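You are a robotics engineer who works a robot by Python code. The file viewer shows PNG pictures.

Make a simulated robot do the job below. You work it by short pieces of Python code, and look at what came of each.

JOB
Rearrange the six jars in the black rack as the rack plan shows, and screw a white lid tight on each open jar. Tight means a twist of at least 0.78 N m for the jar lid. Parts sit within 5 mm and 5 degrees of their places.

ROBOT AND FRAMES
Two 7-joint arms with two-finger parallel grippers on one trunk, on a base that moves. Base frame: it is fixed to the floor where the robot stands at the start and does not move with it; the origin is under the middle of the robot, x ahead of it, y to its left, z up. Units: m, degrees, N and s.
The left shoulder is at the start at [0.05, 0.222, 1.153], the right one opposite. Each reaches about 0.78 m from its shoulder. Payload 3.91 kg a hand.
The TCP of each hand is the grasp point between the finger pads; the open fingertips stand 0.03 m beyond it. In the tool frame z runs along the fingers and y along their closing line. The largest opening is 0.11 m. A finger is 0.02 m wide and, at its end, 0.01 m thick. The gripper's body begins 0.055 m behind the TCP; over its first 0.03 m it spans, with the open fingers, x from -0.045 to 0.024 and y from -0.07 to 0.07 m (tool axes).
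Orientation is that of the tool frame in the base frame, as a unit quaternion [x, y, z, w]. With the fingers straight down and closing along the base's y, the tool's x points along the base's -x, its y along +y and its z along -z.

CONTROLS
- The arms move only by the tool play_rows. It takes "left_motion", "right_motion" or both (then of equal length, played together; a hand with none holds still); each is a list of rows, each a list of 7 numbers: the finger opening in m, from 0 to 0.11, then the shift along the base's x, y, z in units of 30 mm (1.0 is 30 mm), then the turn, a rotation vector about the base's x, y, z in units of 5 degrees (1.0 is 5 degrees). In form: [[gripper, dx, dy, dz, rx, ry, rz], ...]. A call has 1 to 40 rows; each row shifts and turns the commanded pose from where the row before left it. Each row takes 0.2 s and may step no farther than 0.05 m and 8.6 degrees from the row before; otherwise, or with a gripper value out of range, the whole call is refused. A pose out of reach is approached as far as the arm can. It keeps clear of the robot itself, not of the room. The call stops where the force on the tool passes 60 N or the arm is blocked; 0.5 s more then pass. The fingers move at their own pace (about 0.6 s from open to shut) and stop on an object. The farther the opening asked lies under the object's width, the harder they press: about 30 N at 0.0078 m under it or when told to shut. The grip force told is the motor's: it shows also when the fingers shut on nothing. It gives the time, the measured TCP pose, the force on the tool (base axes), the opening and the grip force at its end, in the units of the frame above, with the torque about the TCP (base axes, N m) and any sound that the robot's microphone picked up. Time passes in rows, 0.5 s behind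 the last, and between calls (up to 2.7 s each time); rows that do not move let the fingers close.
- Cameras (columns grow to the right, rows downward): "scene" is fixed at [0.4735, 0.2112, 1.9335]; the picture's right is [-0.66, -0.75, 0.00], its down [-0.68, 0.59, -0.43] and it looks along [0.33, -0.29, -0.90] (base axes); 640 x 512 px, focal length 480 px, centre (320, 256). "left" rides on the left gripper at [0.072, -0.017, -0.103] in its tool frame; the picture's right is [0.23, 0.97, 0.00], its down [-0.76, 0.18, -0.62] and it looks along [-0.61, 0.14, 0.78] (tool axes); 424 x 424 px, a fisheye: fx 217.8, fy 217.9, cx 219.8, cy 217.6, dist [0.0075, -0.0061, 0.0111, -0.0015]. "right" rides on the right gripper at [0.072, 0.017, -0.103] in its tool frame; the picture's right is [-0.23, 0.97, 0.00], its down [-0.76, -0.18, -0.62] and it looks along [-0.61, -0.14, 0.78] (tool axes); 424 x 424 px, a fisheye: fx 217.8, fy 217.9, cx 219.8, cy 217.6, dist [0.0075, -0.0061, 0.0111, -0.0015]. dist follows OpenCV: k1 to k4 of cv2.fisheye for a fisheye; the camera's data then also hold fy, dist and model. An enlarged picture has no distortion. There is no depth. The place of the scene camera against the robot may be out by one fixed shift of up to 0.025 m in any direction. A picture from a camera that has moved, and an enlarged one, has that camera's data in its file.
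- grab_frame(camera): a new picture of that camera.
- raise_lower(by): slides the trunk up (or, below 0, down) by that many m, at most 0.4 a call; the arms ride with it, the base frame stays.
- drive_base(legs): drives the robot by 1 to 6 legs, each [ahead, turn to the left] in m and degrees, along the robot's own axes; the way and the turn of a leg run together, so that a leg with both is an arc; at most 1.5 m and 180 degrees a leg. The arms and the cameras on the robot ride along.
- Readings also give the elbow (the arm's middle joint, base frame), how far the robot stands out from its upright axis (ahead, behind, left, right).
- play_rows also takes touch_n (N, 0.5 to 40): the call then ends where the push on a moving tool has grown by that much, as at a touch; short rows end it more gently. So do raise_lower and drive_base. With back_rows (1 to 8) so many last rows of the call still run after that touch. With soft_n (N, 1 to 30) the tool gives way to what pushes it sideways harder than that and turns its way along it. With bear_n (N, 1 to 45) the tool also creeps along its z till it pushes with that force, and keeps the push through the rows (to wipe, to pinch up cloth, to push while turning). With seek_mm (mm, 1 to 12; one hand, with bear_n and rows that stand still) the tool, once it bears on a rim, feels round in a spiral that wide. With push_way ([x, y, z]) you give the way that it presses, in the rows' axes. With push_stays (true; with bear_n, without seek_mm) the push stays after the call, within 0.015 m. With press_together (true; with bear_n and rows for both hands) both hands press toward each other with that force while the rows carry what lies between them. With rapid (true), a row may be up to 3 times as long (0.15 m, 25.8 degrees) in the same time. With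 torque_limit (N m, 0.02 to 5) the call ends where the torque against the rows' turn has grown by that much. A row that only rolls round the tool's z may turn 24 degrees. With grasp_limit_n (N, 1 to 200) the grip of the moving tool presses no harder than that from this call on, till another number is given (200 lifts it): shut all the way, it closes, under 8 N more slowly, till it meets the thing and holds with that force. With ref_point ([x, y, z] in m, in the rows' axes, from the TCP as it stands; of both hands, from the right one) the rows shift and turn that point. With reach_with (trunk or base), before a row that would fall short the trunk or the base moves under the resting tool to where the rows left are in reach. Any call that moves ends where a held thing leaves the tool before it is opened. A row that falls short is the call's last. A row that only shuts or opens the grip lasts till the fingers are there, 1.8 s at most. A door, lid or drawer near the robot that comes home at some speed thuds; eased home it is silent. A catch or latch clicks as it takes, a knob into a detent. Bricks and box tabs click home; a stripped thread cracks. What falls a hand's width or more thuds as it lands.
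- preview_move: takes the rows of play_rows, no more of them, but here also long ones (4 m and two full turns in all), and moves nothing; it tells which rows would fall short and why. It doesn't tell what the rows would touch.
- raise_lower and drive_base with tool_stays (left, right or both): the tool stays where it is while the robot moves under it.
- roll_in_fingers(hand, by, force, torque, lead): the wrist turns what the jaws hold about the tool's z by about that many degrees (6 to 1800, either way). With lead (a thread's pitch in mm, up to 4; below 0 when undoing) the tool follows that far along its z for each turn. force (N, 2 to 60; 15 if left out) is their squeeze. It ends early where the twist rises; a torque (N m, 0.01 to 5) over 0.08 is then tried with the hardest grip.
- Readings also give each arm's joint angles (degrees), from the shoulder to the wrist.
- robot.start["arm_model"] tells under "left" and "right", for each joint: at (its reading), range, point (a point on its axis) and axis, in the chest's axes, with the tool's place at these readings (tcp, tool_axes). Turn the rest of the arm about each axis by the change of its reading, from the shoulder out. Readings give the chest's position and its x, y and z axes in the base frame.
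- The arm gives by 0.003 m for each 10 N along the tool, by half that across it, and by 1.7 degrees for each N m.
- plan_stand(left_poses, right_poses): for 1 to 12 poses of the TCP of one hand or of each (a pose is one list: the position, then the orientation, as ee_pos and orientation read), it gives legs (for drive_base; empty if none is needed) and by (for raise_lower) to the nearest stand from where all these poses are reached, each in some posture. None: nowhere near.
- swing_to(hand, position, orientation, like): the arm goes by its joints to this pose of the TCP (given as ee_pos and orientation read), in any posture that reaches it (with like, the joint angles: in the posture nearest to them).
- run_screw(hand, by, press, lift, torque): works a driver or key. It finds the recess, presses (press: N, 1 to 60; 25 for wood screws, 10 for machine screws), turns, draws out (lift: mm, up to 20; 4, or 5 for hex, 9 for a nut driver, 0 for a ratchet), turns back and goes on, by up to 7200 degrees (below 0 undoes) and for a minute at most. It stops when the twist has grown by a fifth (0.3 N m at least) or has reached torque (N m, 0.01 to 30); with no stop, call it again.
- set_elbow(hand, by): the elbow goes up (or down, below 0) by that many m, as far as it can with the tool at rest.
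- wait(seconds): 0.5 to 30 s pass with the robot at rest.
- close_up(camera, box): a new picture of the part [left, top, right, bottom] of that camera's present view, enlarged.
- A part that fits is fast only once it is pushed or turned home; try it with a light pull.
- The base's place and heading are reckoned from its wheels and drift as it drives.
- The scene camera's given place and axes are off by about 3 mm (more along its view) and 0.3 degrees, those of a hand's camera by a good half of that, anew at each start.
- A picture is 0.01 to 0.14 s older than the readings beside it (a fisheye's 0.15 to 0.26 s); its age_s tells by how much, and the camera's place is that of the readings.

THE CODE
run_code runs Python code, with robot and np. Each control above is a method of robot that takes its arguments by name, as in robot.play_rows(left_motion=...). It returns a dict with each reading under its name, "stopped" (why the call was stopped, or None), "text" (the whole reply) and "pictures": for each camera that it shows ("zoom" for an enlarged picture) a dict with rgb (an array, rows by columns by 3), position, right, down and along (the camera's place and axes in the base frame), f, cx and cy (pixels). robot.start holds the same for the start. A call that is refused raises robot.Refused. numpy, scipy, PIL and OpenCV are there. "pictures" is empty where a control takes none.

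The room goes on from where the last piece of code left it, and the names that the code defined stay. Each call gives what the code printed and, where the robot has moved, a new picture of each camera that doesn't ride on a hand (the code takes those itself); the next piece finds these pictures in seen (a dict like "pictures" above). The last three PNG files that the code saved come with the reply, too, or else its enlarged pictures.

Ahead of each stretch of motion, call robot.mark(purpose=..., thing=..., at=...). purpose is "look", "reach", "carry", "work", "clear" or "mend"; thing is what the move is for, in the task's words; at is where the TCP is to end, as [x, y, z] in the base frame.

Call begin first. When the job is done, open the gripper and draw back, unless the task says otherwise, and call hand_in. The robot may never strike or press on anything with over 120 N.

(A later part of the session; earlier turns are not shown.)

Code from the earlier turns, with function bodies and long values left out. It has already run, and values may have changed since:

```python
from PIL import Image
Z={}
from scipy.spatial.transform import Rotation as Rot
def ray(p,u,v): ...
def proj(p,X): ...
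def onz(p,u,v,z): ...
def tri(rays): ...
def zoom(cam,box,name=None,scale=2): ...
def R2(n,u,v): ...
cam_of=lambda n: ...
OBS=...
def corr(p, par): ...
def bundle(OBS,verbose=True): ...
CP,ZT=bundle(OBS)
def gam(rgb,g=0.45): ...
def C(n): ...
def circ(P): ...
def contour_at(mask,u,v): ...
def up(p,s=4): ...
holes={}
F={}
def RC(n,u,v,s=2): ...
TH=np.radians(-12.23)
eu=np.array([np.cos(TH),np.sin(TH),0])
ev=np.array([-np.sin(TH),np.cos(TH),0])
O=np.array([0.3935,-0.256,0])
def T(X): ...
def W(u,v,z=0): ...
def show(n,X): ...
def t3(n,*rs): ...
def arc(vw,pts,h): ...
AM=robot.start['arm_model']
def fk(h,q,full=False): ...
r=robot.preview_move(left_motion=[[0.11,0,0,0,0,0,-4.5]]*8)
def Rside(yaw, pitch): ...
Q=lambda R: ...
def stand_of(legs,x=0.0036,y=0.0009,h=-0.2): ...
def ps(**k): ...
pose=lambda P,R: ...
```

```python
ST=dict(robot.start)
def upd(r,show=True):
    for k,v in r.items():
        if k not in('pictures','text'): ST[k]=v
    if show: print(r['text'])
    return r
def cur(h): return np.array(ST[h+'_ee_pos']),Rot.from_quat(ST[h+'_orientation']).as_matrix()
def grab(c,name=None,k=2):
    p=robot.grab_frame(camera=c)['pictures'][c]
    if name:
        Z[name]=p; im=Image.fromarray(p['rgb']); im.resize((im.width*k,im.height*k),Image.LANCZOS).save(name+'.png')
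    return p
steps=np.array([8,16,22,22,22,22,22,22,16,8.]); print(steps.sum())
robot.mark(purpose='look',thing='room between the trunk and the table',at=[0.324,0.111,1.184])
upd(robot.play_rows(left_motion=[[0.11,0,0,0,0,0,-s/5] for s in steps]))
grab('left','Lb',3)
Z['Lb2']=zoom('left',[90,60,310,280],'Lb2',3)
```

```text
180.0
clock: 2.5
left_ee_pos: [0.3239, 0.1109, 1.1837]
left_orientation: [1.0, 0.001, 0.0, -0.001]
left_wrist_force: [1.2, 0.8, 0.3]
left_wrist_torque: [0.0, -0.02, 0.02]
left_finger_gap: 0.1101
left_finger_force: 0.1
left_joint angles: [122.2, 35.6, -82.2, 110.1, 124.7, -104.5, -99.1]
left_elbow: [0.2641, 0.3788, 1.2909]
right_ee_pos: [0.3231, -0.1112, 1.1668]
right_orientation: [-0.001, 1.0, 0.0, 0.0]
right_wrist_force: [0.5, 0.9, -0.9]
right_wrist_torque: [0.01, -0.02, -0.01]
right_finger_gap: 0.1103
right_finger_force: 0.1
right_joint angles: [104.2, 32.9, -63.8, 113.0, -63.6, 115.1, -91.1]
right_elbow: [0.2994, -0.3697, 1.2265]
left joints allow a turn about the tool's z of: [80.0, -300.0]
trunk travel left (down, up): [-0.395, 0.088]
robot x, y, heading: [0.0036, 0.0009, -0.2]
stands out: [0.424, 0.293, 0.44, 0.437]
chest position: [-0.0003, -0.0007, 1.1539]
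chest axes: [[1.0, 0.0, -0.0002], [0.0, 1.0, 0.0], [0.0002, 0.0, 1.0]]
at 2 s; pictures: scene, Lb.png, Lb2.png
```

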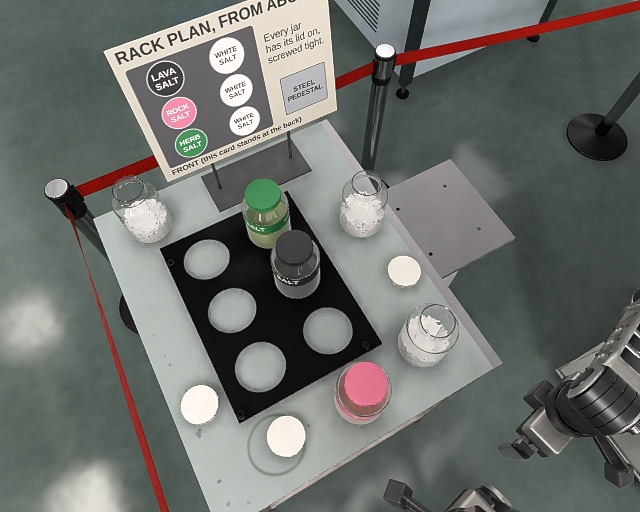

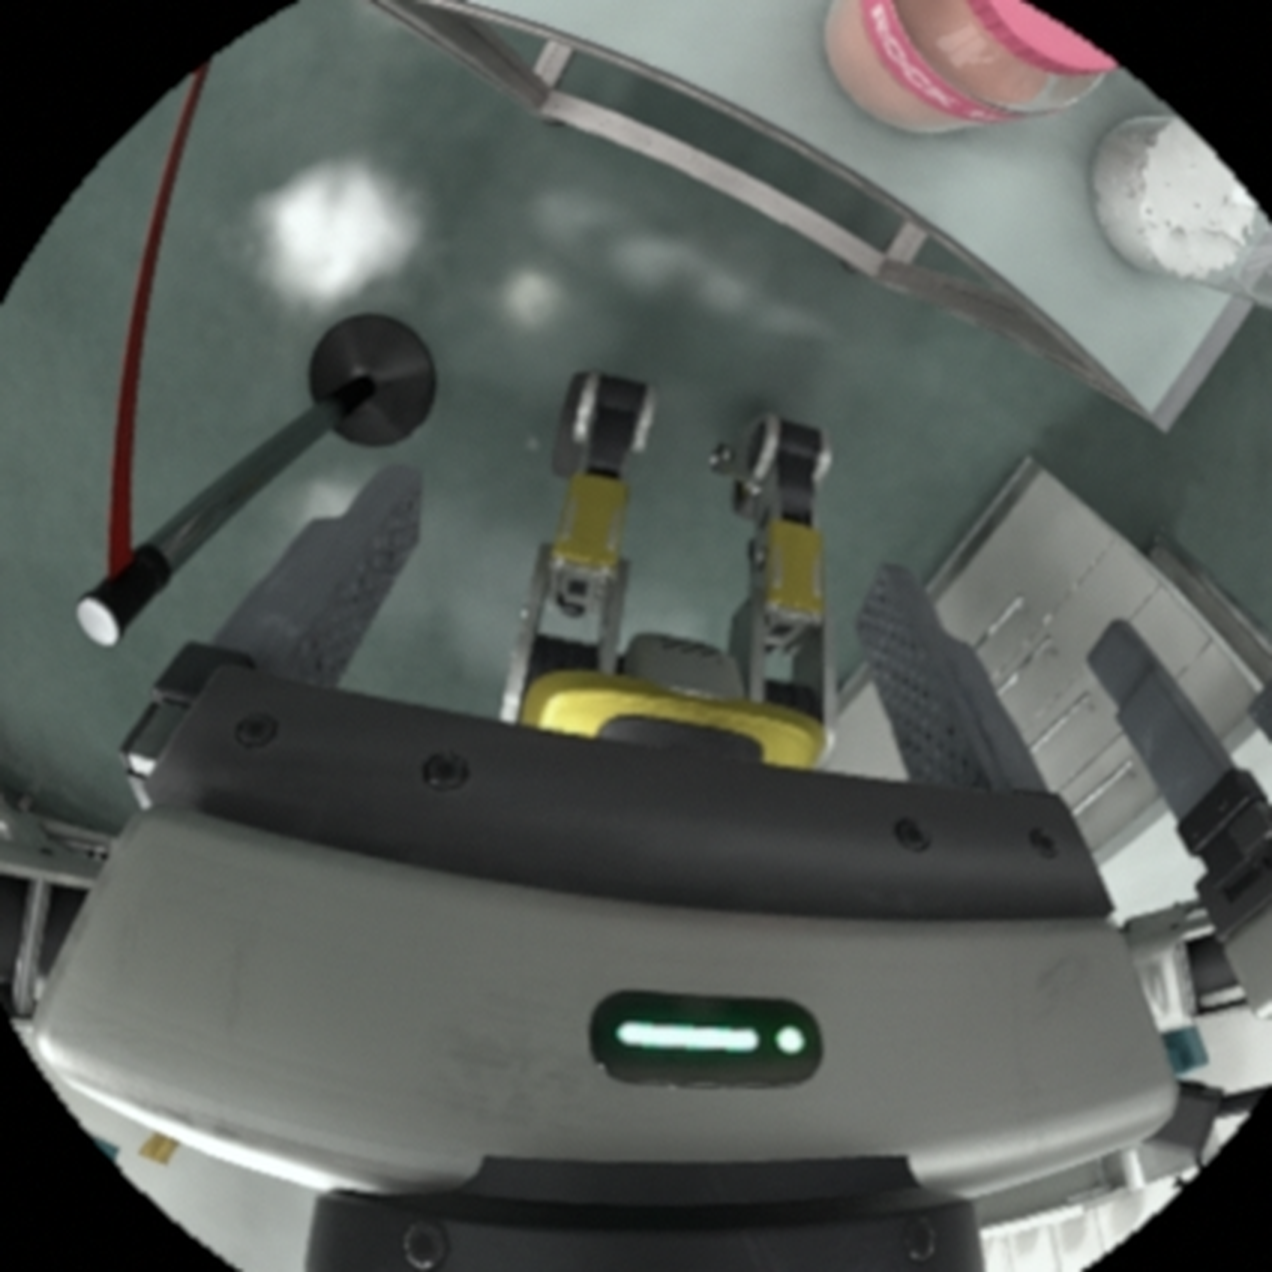

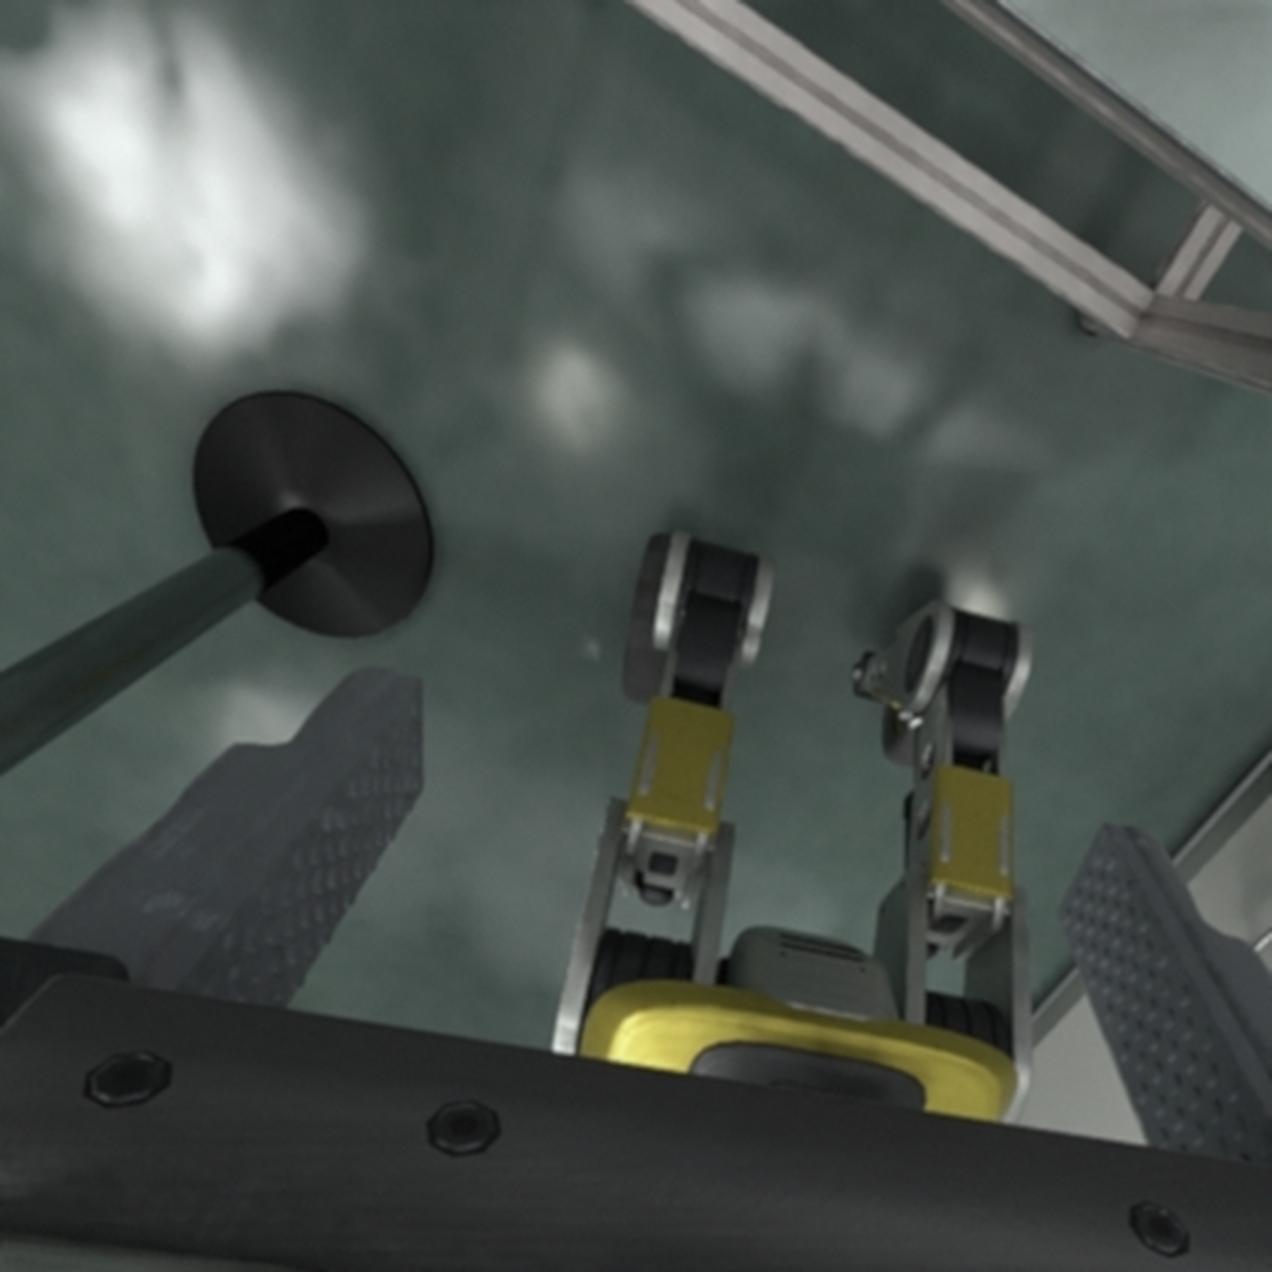

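```python
def sym(n,vw,a,b,s=3):
    o1,d1=RC(vw,*a,s); o2,d2=RC(vw,*b,s); M=np.array([1,-1,1])
    X,e=tri([(o1,d1),(o2*M,d2*M)]); print(n,X,max(e))
sym('thigh yellow top out','Lb2',(626,820),(1012,899))
sym('hip plate','Lb2',(608,799),(1027,890))
sym('chest dark panel','Lb2',(692,1062),(925,1100))
sym('chest yellow corner','Lb2',(597,1000),(1005,1062))
sym('chest yellow inner corner','Lb2',(628,1018),(985,1078))
sym('pelvis','Lb2',(782,935),(862,949))
Z['Lb3']=zoom('left',[160,170,290,300],'Lb3',3)
Z['Lb4']=zoom('left',[310,40,424,154],'Lb4',2)
Z['Lb5']=zoom('left',[260,0,380,120],'Lb5',2)
```

```text
thigh yellow top out [0.0238 0.1576 0.6759] 0.0007820668589082825
hip plate [0.0258 0.1746 0.6572] 0.002528996299348788
chest dark panel [-0.0419  0.0818  0.8531] 4.9800630018653706e-05
chest yellow corner [-0.0444  0.1522  0.8018] 0.002845103658845778
chest yellow inner corner [-0.0363  0.1287  0.8272] 0.00010710005104861679
pelvis [0.0035 0.0303 0.7553] 0.0003263658626928813
at 2 s; pictures: Lb3.png, Lb4.png, Lb5.png
```

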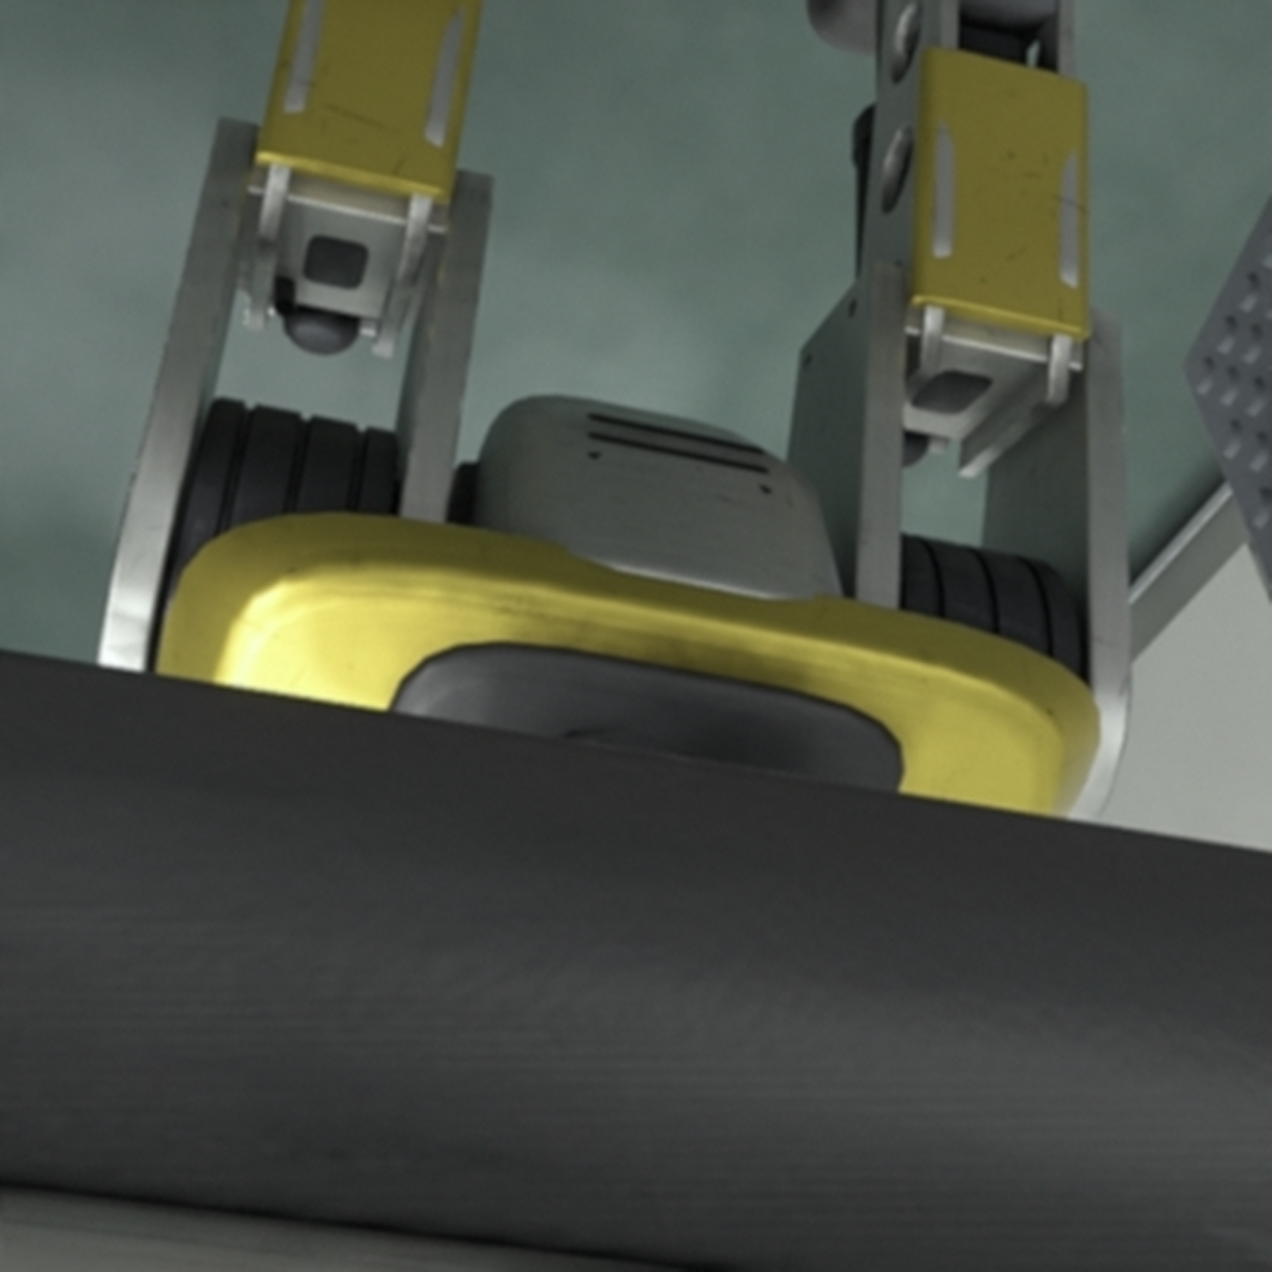

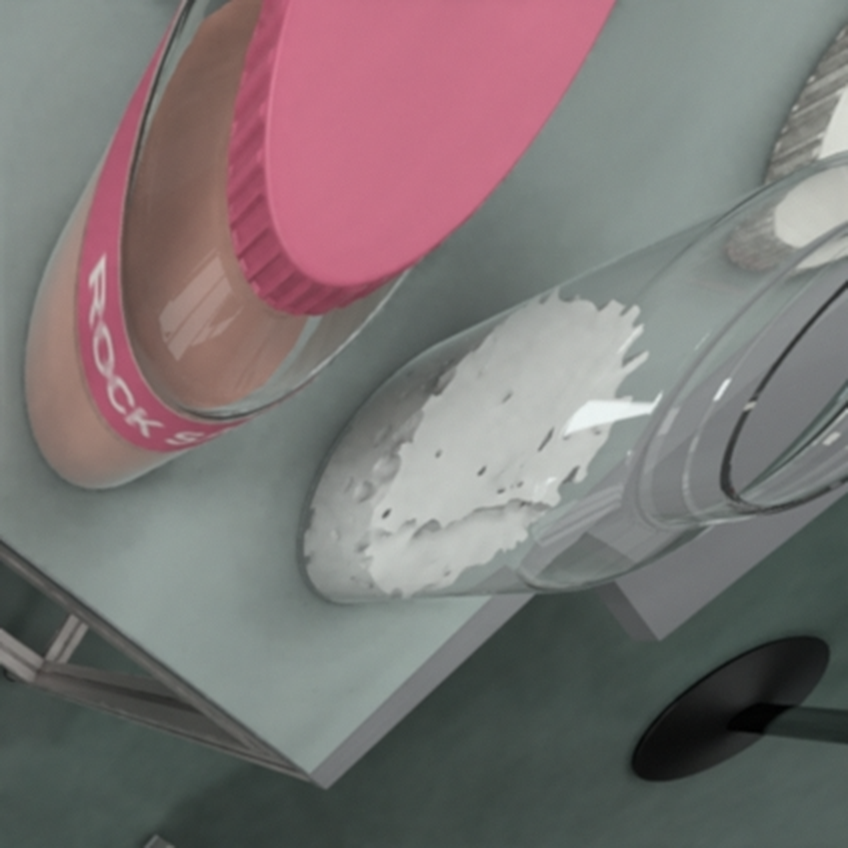

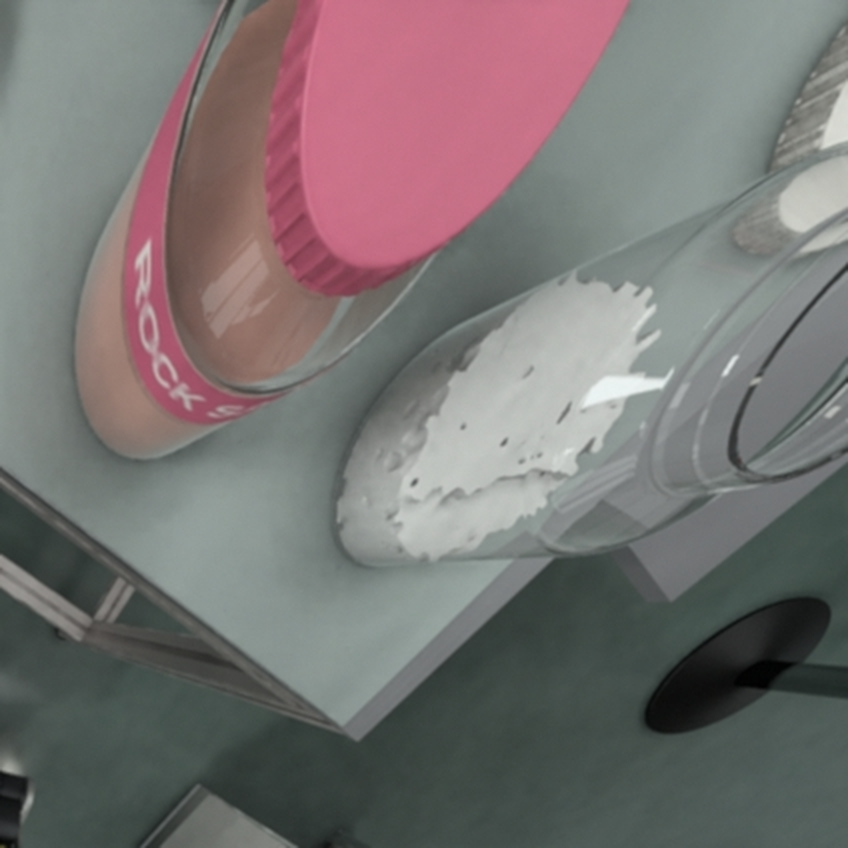

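```python
Z['Lb6']=zoom('left',[225,125,290,190],'Lb6',2)
Z['R4']=zoom('right',[235,0,300,60],'R4',2)
Z['Lb7']=zoom('left',[165,110,230,175],'Lb7',2)
```

```text
at 2 s; pictures: Lb6.png, R4.png, Lb7.png
```

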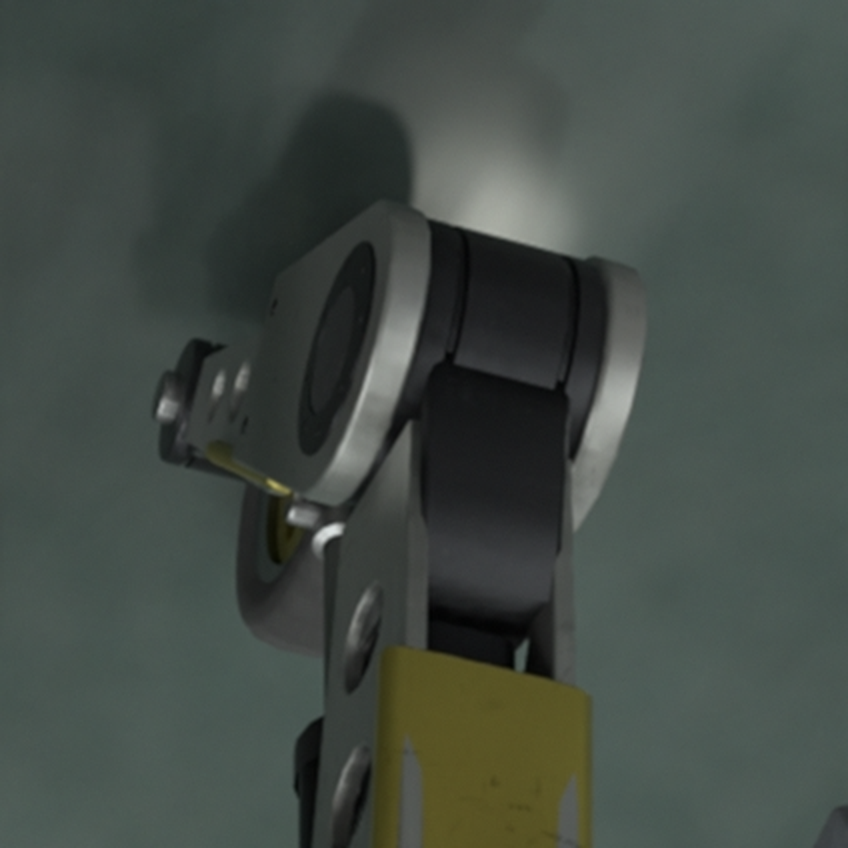

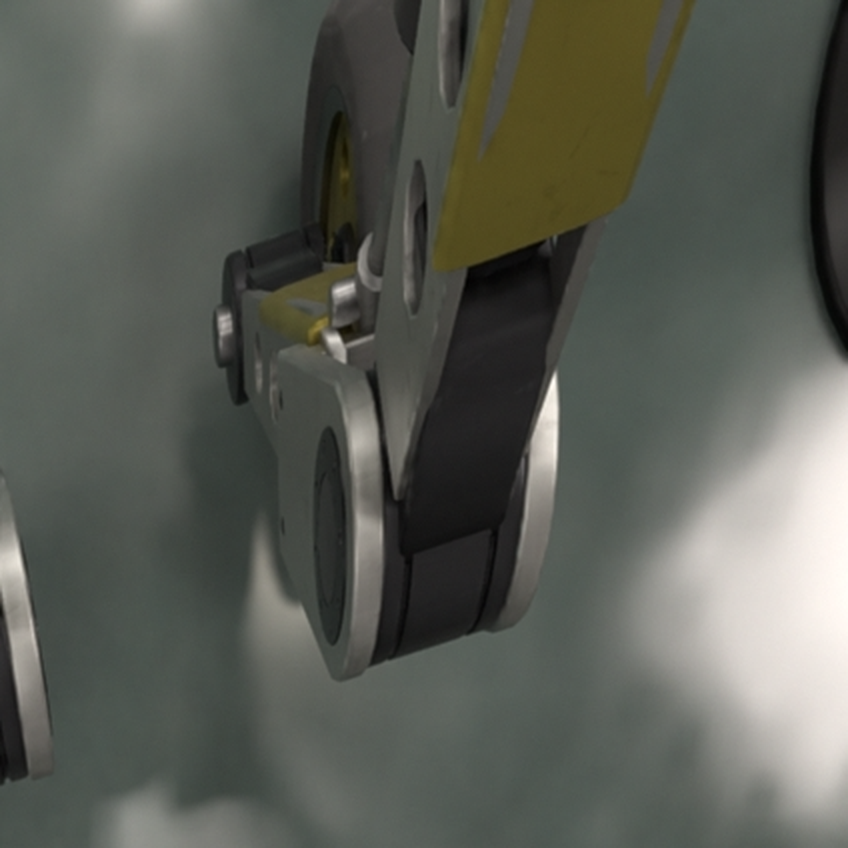

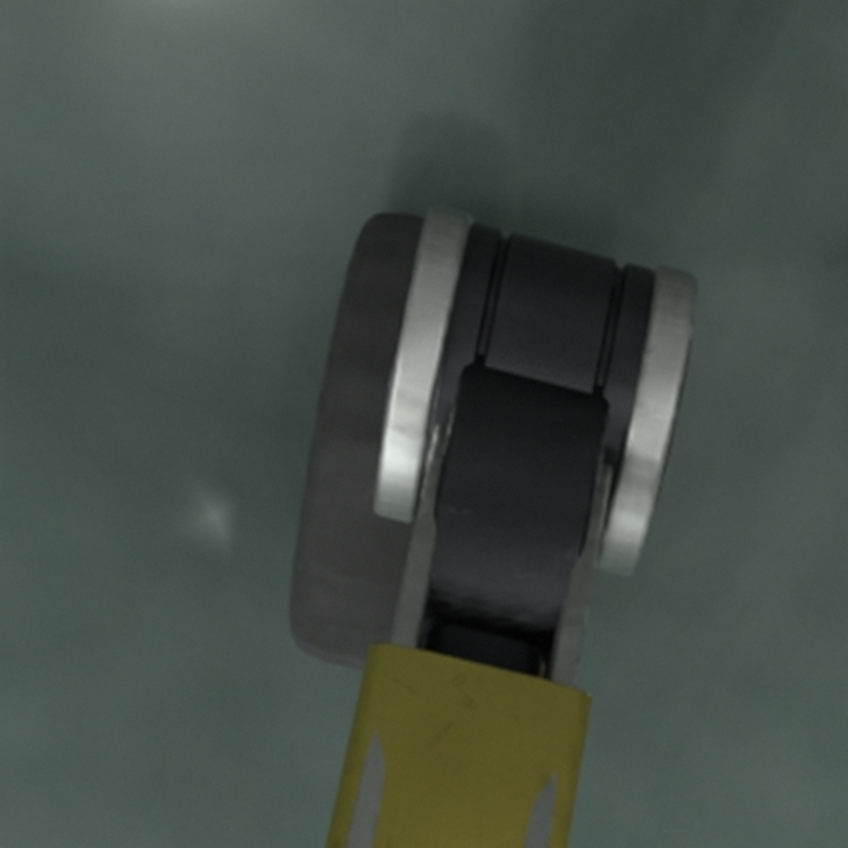

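```python
def sym2(n,a,b):
    o1,d1=RC('R4',*a); o2,d2=RC('Lb6',*b); M=np.array([1,-1,1])
    X,e=tri([(o1,d1),(o2*M,d2*M)]); print(n,X,max(e))
sym2('hub',(217,337),(158,398)); sym2('knee c',(330,535),(335,352)); sym2('plate screw front',(283,525),(274,307)); sym2('plate screw back',(281,400),(244,425))
def ony(vw,u,v,y):
    o,d=RC(vw,u,v); return o+d*(y-o[1])/d[1]
print('knee c',ony('Lb6',335,352,-0.075),'plate corner',ony('Lb6',274,276,-0.075),'front',ony('Lb6',385,202,-0.075))
for y in (0.19,0.2,0.21): print('wheel',ony('Lb7',370,214,y),ony('Lb7',296,650,y))
print('wheel',onz(C('Lb7'),380/2,212/2,0.1),onz(C('Lb7'),310/2,660/2,0.13),onz(C('Lb7'),322/2,400/2,0.18))
```

```text
hub [-0.0003  0.0678  0.1858] 0.005453769758580691
knee c [0.139  0.0644 0.4962] 0.003570917419394404
plate screw front [0.1143 0.0635 0.3872] 0.003923018457053105
plate screw back [0.0767 0.0623 0.4071] 0.0042678666538794995
knee c [ 0.1191 -0.075   0.4357] plate corner [ 0.0967 -0.075   0.2939] front [ 0.1713 -0.075   0.4356]
wheel [0.1482 0.19   0.359 ] [0.0105 0.19   0.4292]
wheel [0.1099 0.2    0.215 ] [-0.0493  0.2     0.2961]
wheel [0.0715 0.21   0.071 ] [-0.1091  0.21    0.163 ]
wheel [0.0811 0.2036 0.1   ] [-0.1275  0.205   0.13  ] [0.0181 0.2121 0.18  ]
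at 2 s; pictures: none, as the robot has not moved
```

```python
t3('xbar R low',RC('L3',277,545),RC('R3',331,608),RC('Lb2',1131,337,3))
t3('xbar R top',RC('L3',272,566),RC('R3',330,633),RC('Lb2',1154,292,3))
t3('foot R',RC('L3',297,536),RC('R3',327,597),RC('Lb2',1092,318,3))
t3('corner',RC('L2',187,224),RC('R1',87,146),RC('Lb5',358,741))
# drive simulation
def sim_drive(legs,x=0.0036,y=0.0009,h=-0.2):
    out=[]
    for a,t in legs:
        for k in range(10):
            x,y,h=stand_of([[a/10,t/10]],x,y,h); out.append((x,y,h))
    return out
def bodypt(s,bx,by):
    c,sn=np.cos(np.radians(s[2])),np.sin(np.radians(s[2])); return T([s[0]+c*bx-sn*by,s[1]+sn*bx+c*by,0])[:2]
S=sim_drive([[0.165,36],[0.16,-60]])
for s in S[9::2]: print(bodypt(s,0,0),round(s[2]+12.23,1),'shin',bodypt(s,.085,.16),bodypt(s,.085,-.16),'Rknee',bodypt(s,.183,-.165),'Rwheel',bodypt(s,.085,-.215))

# ---------- path helpers
def path(h,wps,v=0.035,w=7.5,acc=3,start=None,blend=0.35,n=None):
    """wps: list of (P,R,grip). returns list of (P,R,g) per row; corners rounded, eased ends"""
    P0,R0=cur(h) if start is None else start[:2]
    g0=GR[h] if start is None else start[2]
    pts=[(np.array(P0),R0,g0)]
    for P,R,g in wps: pts.append((pts[-1][0] if P is None else np.array(P,float),pts[-1][1] if R is None else R,pts[-1][2] if g is None else g))
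    dP=[b[0]-a[0] for a,b in zip(pts,pts[1:])]; dR=[Rot.from_matrix(b[1]@a[1].T).as_rotvec() for a,b in zip(pts,pts[1:])]; dG=[b[2]-a[2] for a,b in zip(pts,pts[1:])]
    vs=v if np.iterable(v) else [v]*len(dP)
    L=np.array([max(np.linalg.norm(p)/vv,np.degrees(np.linalg.norm(r))/w,0.3) for p,r,vv in zip(dP,dR,vs)])
    N=int(np.ceil(L.sum()+acc-1e-9)) if n is None else n
    L=L*(N-acc)/L.sum(); cum=np.r_[0,np.cumsum(L)]
    out=[]
    for k in range(1,N+1):
        ts=k-acc*(np.arange(40)+.5)/40   # moving average = blending + easing
        fr=[np.clip((ts-cum[i])/L[i],0,1).mean() for i in range(len(L))]
        P=pts[0][0]+sum(f*p for f,p in zip(fr,dP)); R=R0
        for f,r in zip(fr,dR): R=Rot.from_rotvec(f*r).as_matrix()@R
        out.append((P,R,g0+sum(f*g for f,g in zip(fr,dG))))
    return out
def rows_of(h,tr,start=None):
    P,R=cur(h) if start is None else start[:2]; rows=[]
    for P1,R1,g in tr:
        rows.append([float(np.clip(g,0,0.11)),*map(float,(P1-P)/0.03),*map(float,np.degrees(Rot.from_matrix(R1@R.T).as_rotvec())/5)]); P,R=P1,R1
    return rows
GR=dict(left=0.11,right=0.11)
def brief(r):
    print('t',r.get('clock'),'stopped',r['stopped'],'chest',r.get('chest position'))
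    for h in('left','right'):
        P,R=cur(h); print(' ',h,P,'T',TT(P),'F',r.get(h+'_wrist_force'),'M',r.get(h+'_wrist_torque'),'gap',r.get(h+'_finger_gap'),r.get(h+'_finger_force'),'\n     q',r.get(h+'_joint angles'),'elb T',TT(r.get(h+'_elbow')))
    known=('clock','left_ee','right_ee','left_ori','right_ori','left_wrist','right_wrist','left_finger','right_finger','left_joint a','right_joint a','left_elbow','right_elbow','trunk travel','robot x','stands out','chest')
    for l in r['text'].split('\n'):
        if not l.startswith(known): print('  >',l)
TT=T
def play(left=None,right=None,**k):
    m={}
    n=max(len(x) for x in(left,right) if x)
    for h,tr in(('left',left),('right',right)):
        if tr:
            tr=list(tr)+[tr[-1]]*(n-len(tr)); m[h+'_motion']=rows_of(h,tr); GR[h]=tr[-1][2]
    r=upd(robot.play_rows(**m,**k),False); brief(r); return r
def prev(left=None,right=None):
    m={}; n=max(len(x) for x in(left,right) if x)
    for h,tr in(('left',left),('right',right)):
        if tr: m[h+'_motion']=rows_of(h,list(tr)+[tr[-1]]*(n-len(tr)))
    t=robot.preview_move(**m)['text']; print(n,'rows:',t); return t.startswith('every row is in reach')
def chest(): return np.array(ST['chest position']),np.array(ST['chest axes']).T
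def ik_step(h,q,P,R,ch,it=30):
    c,A=ch; Pc=A.T@(P-c); Rc=A.T@R; q=np.array(q,float); lim=np.array(AM[h]['range'])
    for _ in range(it):
        p,a,pts,axs=fk(h,q,True); e=np.r_[Pc-p,0.3*Rot.from_matrix(Rc@a.T).as_rotvec()]
        if np.linalg.norm(e)<1e-5: break
        J=np.r_[np.cross(axs,p-pts).T,0.3*axs.T]; free=np.ones(7)
        for _ in range(3):
            Jf=J*free; dq=np.degrees(Jf.T@np.linalg.solve(Jf@Jf.T+1e-4*np.eye(6),e))
            bad=((q+dq<lim[:,0])|(q+dq>lim[:,1]))&(free>0)
            if not bad.any(): break
            free[bad]=0
        q=np.clip(q+dq*min(1,15/np.abs(dq).max()),lim[:,0],lim[:,1])
    return q,np.linalg.norm(e)
def sim(h,tr,q=None,ch=None,every=3):
    ch=ch or chest(); q=ST[h+'_joint angles'] if q is None else q
    for i,(P,R,g) in enumerate(tr):
        q,e=ik_step(h,q,P,R,ch); pts=fk(h,q,True)[2]
        if every and (i%every==every-1 or i==len(tr)-1 or e>1e-3): print(i,np.round(TT(P),3),np.round(q).astype(int),'elb',np.round(TT(ch[0]+ch[1]@pts[3]),3),'err %.4f'%e)
    return q
def Rz(a): return Rot.from_euler('z',a,degrees=True).as_matrix()
RS=lambda phi,pitch: Rside(phi-12.23,pitch)
chN=(W(-0.15,0.297,1.153),Rz(-24.2))
# left: from present posture at the near stand to jar A, then to RF
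q=np.array(ST['left_joint angles']); p,a=fk('left',q); st=(chN[0]+chN[1]@p,chN[1]@a,0.11); print(T(st[0]))
tr=path('left',[(W(.36,.52,1.12),RS(0,40),None),(W(.56,.53,0.99),RS(0,6),None),(W(.673,.535,0.98),RS(0,6),None)],start=st)
q=sim('left',tr,q,chN)
tr=path('left',[(W(.66,.53,1.02),RS(0,6),None),(W(.40,.46,1.02),RS(-40,6),None),(W(.26,.42,1.02),RS(-75,6),None),(W(.241,.295,1.01),RS(-85,6),None),(W(.241,.295,.98),RS(-85,6),None)],start=tr[-1])
q=sim('left',tr,q,chN)
```

```text
xbar R low [ 0.395  -0.2007  0.2911] table [-0.0103  0.0544  0.2911] err 0.0048
xbar R top [ 0.4324 -0.2145  0.2698] table [0.0292 0.0487 0.2698] err 0.0044
foot R [ 0.403  -0.2251  0.0747] table [0.0027 0.0322 0.0747] err 0.0042
corner [ 0.3865 -0.2467  0.913 ] table [-0.0088  0.0076  0.913 ] err 0.0035
[-0.295   0.2497] 48.0 shin [-0.3571  0.4199] [-0.1192  0.2059] Rknee [-0.0499  0.2754] Rwheel [-0.0783  0.1691]
[-0.2712  0.2711] 36.0 shin [-0.2966  0.4505] [-0.1084  0.1917] Rknee [-0.0262  0.2453] Rwheel [-0.076   0.1472]
[-0.2436  0.2871] 24.0 shin [-0.2311  0.4678] [-0.1008  0.1755] Rknee [-0.0092  0.2109] Rwheel [-0.0784  0.1253]
[-0.2132  0.297 ] 12.0 shin [-0.1634  0.4712] [-0.0967  0.1582] Rknee [0.0002 0.1737] Rwheel [-0.0853  0.1044]
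[-0.1814  0.3003] 0.0 shin [-0.0965  0.4604] [-0.0964  0.1404] Rknee [0.0016 0.1354] Rwheel [-0.0963  0.0854]
[-0.1497  0.297 ] -12.0 shin [-0.0333  0.4359] [-0.0997  0.1228] Rknee [-0.0049  0.0976] Rwheel [-0.1111  0.069 ]
[0.1891 0.3375 1.1827]
2 [0.223 0.373 1.17 ] [ 122   44  -84  116  114 -103 -102] elb [0.173 0.652 1.276] err 0.0000
5 [0.29  0.445 1.146] [ 119   61  -87  126   89  -96 -110] elb [0.135 0.72  1.232] err 0.0000
8 [0.36  0.51  1.118] [ 111   76  -93  129   61  -80 -114] elb [0.089 0.763 1.186] err 0.0000
11 [0.442 0.524 1.067] [  99   74 -101  120   29  -60 -102] elb [0.102 0.757 1.165] err 0.0000
14 [0.527 0.528 1.012] [  84   63 -102   99   -5  -48  -78] elb [0.146 0.724 1.134] err 0.0000
17 [0.622 0.533 0.984] [ 77  47 -99  67 -20 -34 -63] elb [0.194 0.66  1.103] err 0.0000
20 [0.673 0.535 0.98 ] [ 76  35 -96  42 -28 -22 -55] elb [0.218 0.605 1.088] err 0.0000
2 [0.647 0.527 1.012] [  81   44 -100   60  -18  -27  -64] elb [0.205 0.646 1.114] err 0.0000
5 [0.556 0.502 1.02 ] [ 81  61 -99  89 -26 -26 -63] elb [0.152 0.717 1.125] err 0.0000
8 [0.46  0.476 1.02 ] [ 75  75 -94 108 -42 -19 -55] elb [0.096 0.76  1.126] err 0.0000
11 [0.368 0.451 1.02 ] [  63   85  -85  120 -100  -12   -3] elb [0.047 0.783 1.133] err 0.0000
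14 [0.284 0.424 1.02 ] [  68   90  -93  124 -161  -24   52] elb [0.026 0.791 1.144] err 0.0000
17 [0.249 0.347 1.014] [  90   77 -117  126 -154  -22   44] elb [0.087 0.766 1.144] err 0.0000
20 [0.241 0.295 0.985] [  80   65 -110  123 -145  -19   32] elb [0.134 0.732 1.121] err 0.0000
21 [0.241 0.295 0.98 ] [  78   65 -110  122 -145  -20   31] elb [0.135 0.731 1.118] err 0.0000
at 2 s; pictures: none, as the robot has not moved
```

```python
Z['Lb8']=zoom('left',[365,110,415,160],'Lb8',2)
Z['Lb9']=zoom('left',[275,60,325,110],'Lb9',2)
Z['R5']=zoom('right',[180,90,230,140],'R5',2)
print(Z['Lb8']['position'],Z['Lb5']['position'],Z['R5']['position'])
```

```text
[0.3959 0.1269 1.2867] [0.3959 0.1269 1.2867] [ 0.2501 -0.0948  1.2675]
at 2 s; pictures: Lb8.png, Lb9.png, R5.png
```

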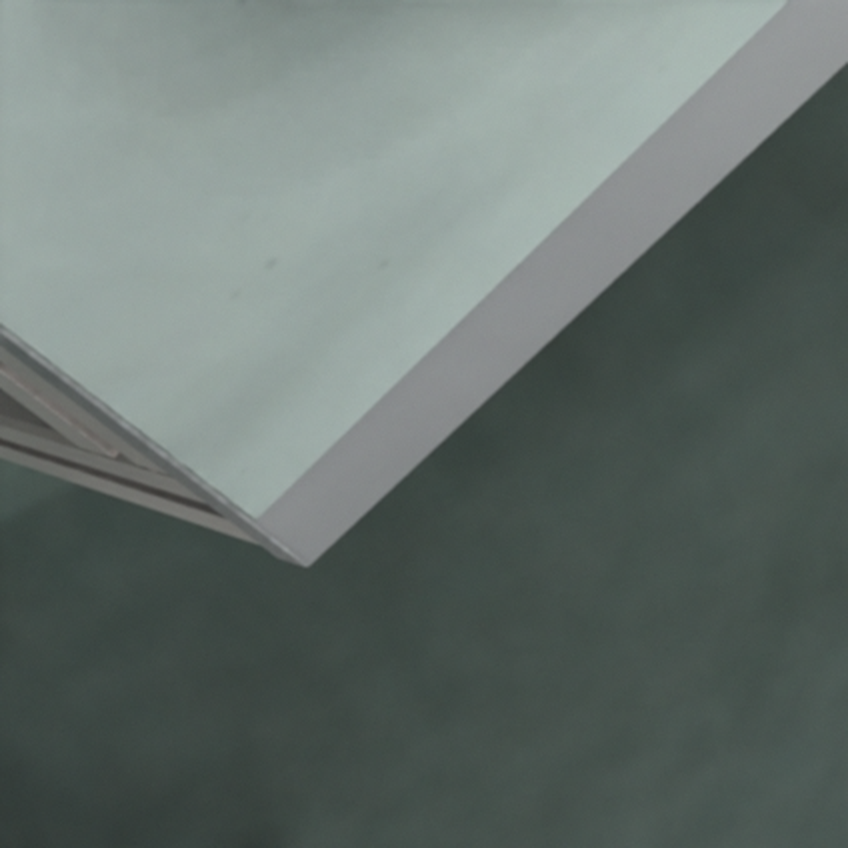

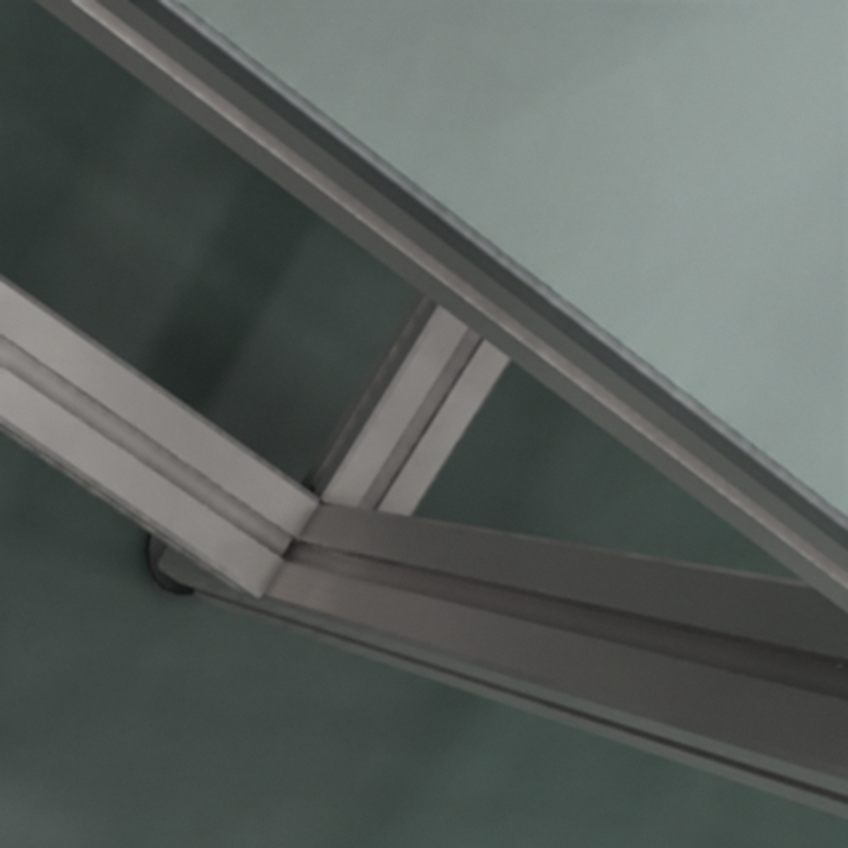

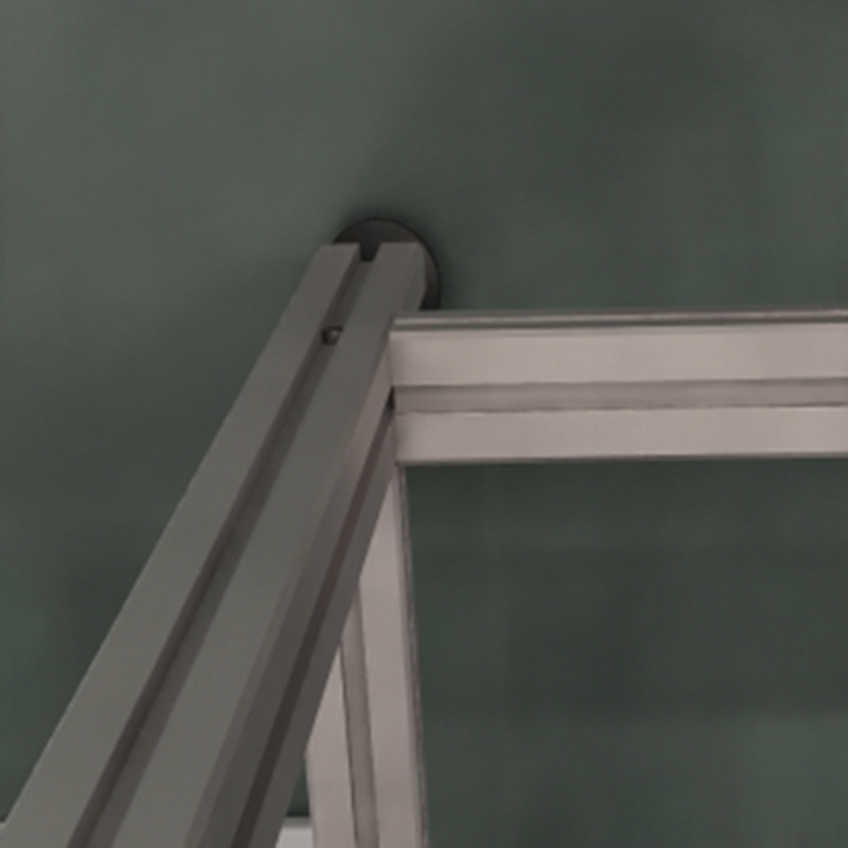

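```python
import copy
OB2=copy.deepcopy(OBS)
OB2['corner'][1].append(('Lb8',310,566)); OB2['corner2'][1].append(('Lb8',256,519))
OB2['s5'][1].append(('Lb8',271,263)); OB2['s4'][1].append(('Lb8',383,264))
OB2['xb1']=(0,[('Lb9',262,597),('R5',390,332)])
OB2['xb2']=(0,[('Lb9',320,502),('R5',397,464),('L3',272,566)])
OB2['legb']=(0,[('Lb9',157,567),('R5',421,242)])
CP2,ZT2=bundle(OB2)
```

```text
cost 17.981446513761107 zt 0.9081444084908183 0.0032929420562863025
[[ 0.0218  0.006   0.0339 -0.0009  0.0023 -0.0019]
 [ 0.0006 -0.0026 -0.0009  0.0003 -0.0004  0.0002]
 [-0.0001 -0.0017 -0.0031 -0.0003  0.0023 -0.0017]]
[[0.0038 0.0045 0.0043 0.004  0.0032 0.0024]
 [0.0009 0.001  0.001  0.0014 0.0017 0.0016]
 [0.0014 0.0009 0.001  0.0011 0.0021 0.0018]]
corner [ 0.3871 -0.2493  0.9081] [0.0009 0.0028 0.0033]
corner2 [ 0.3929 -0.2272  0.9082] [0.0009 0.0026 0.0033]
s0 [0.5591 0.1336 0.9082] [0.0018 0.0007 0.0033]
s1 [0.5937 0.3238 0.9082] [0.0021 0.0018 0.0033]
s2 [0.5524 0.3334 0.9081] [0.0018 0.0018 0.0033]
s3 [0.5294 0.3046 0.9081] [0.0016 0.0016 0.0033]
s4 [ 0.443  -0.2112  0.9082] [0.0012 0.0025 0.0033]
s5 [ 0.4372 -0.1872  0.9081] [0.0011 0.0023 0.0033]
s6 [0.4895 0.191  0.9081] [0.0013 0.0008 0.0033]
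s7 [0.6402 0.3131 0.9082] [0.0025 0.0018 0.0033]
lid [0.5714 0.1787 0.922 ] [0.0019 0.0009 0.0033]
rackFR [ 0.5813 -0.0891  0.9112] [0.0021 0.0016 0.0032]
xb1 [ 0.3956 -0.2083  0.2633] [0.0014 0.0037 0.0126]
xb2 [ 0.4315 -0.216   0.2663] [0.0017 0.0038 0.0125]
legb [ 0.3951 -0.2082  0.0951] [0.0016 0.0041 0.0162]
at 2 s; pictures: none, as the robot has not moved
```

```python
robot.mark(purpose='reach',thing='white lid at the front',at=[0.578,0.18,0.935])
r=upd(robot.drive_base(legs=[[0.165,36]]))
grab('left','Lm',2); grab('right','Rm',2)
```

```text
clock: 5.0
left_ee_pos: [0.3553, 0.3283, 1.1824]
left_orientation: [0.952, 0.305, 0.0, 0.0]
left_wrist_force: [-0.1, -0.1, -0.2]
left_wrist_torque: [0.0, -0.01, -0.01]
left_finger_gap: 0.1101
left_finger_force: 0.1
left_joint angles: [122.1, 35.8, -82.0, 110.2, 124.7, -104.5, -99.1]
left_elbow: [0.152, 0.5116, 1.2923]
right_ee_pos: [0.4835, 0.1468, 1.1666]
right_orientation: [-0.304, 0.953, -0.001, 0.0]
right_wrist_force: [-0.1, 0.6, -0.3]
right_wrist_torque: [0.0, 0.01, -0.02]
right_finger_gap: 0.1103
right_finger_force: 0.2
right_joint angles: [104.2, 32.9, -63.7, 112.9, -63.6, 115.1, -91.1]
right_elbow: [0.6129, -0.0771, 1.2262]
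trunk travel left (down, up): [-0.396, 0.087]
robot x, y, heading: [0.1549, 0.0462, 35.3]
stands out: [0.424, 0.293, 0.441, 0.437]
chest position: [0.1561, 0.0507, 1.1534]
chest axes: [[0.8153, 0.579, 0.0], [-0.579, 0.8153, 0.0], [0.0, 0.0, 1.0]]
at 5 s; pictures: scene, Lm.png, Rm.png
```

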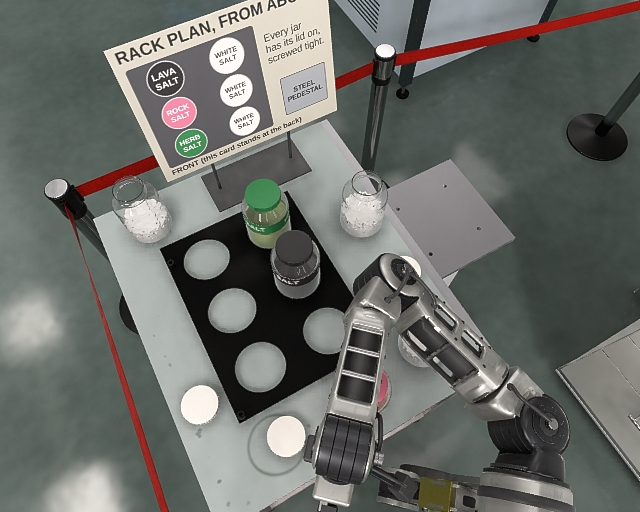

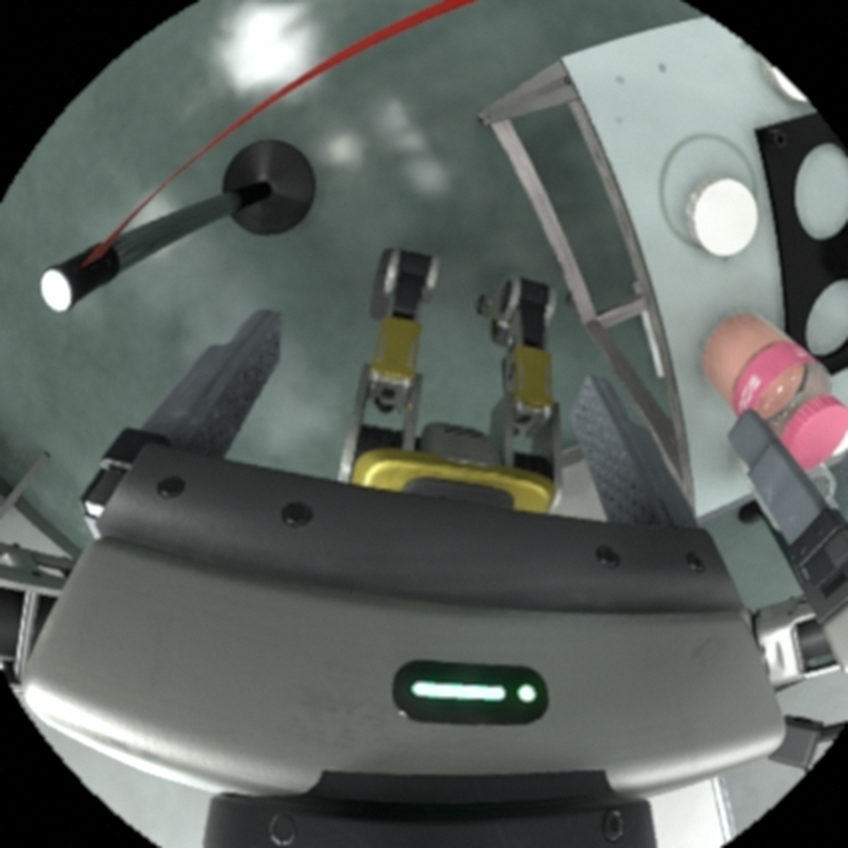

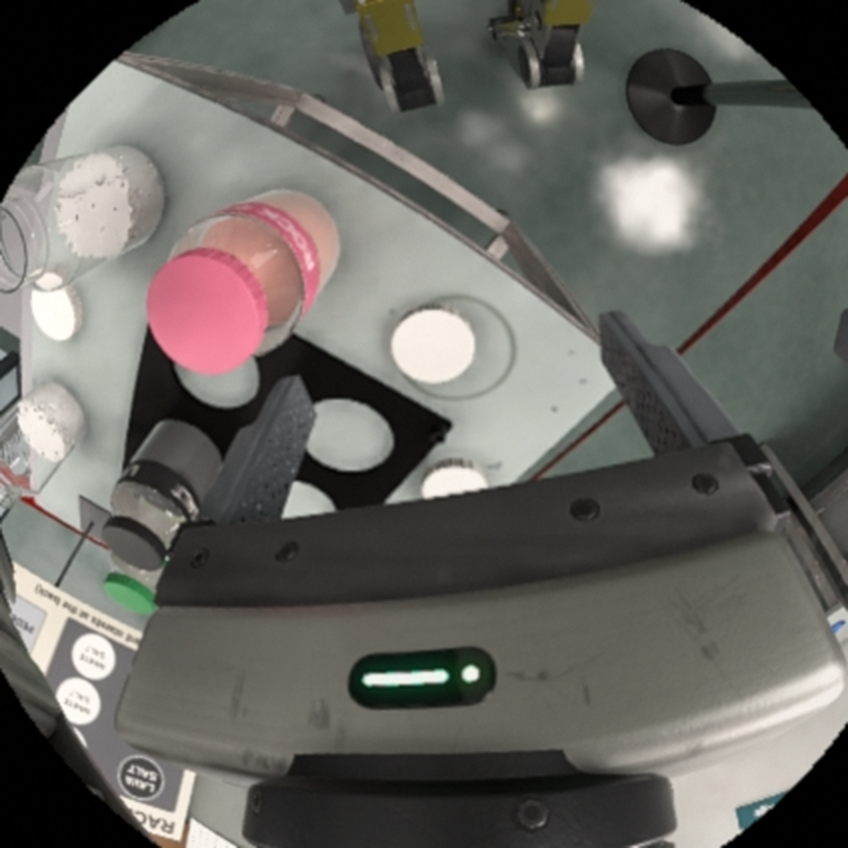

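```python
Z['Rm1']=zoom('right',[185,125,305,245],'Rm1',3)
Z['Lm1']=zoom('left',[275,15,345,85],'Lm1',3)
Z['Lm2']=zoom('left',[325,58,405,138],'Lm2',3)
```

```text
at 5 s; pictures: Rm1.png, Lm1.png, Lm2.png
```

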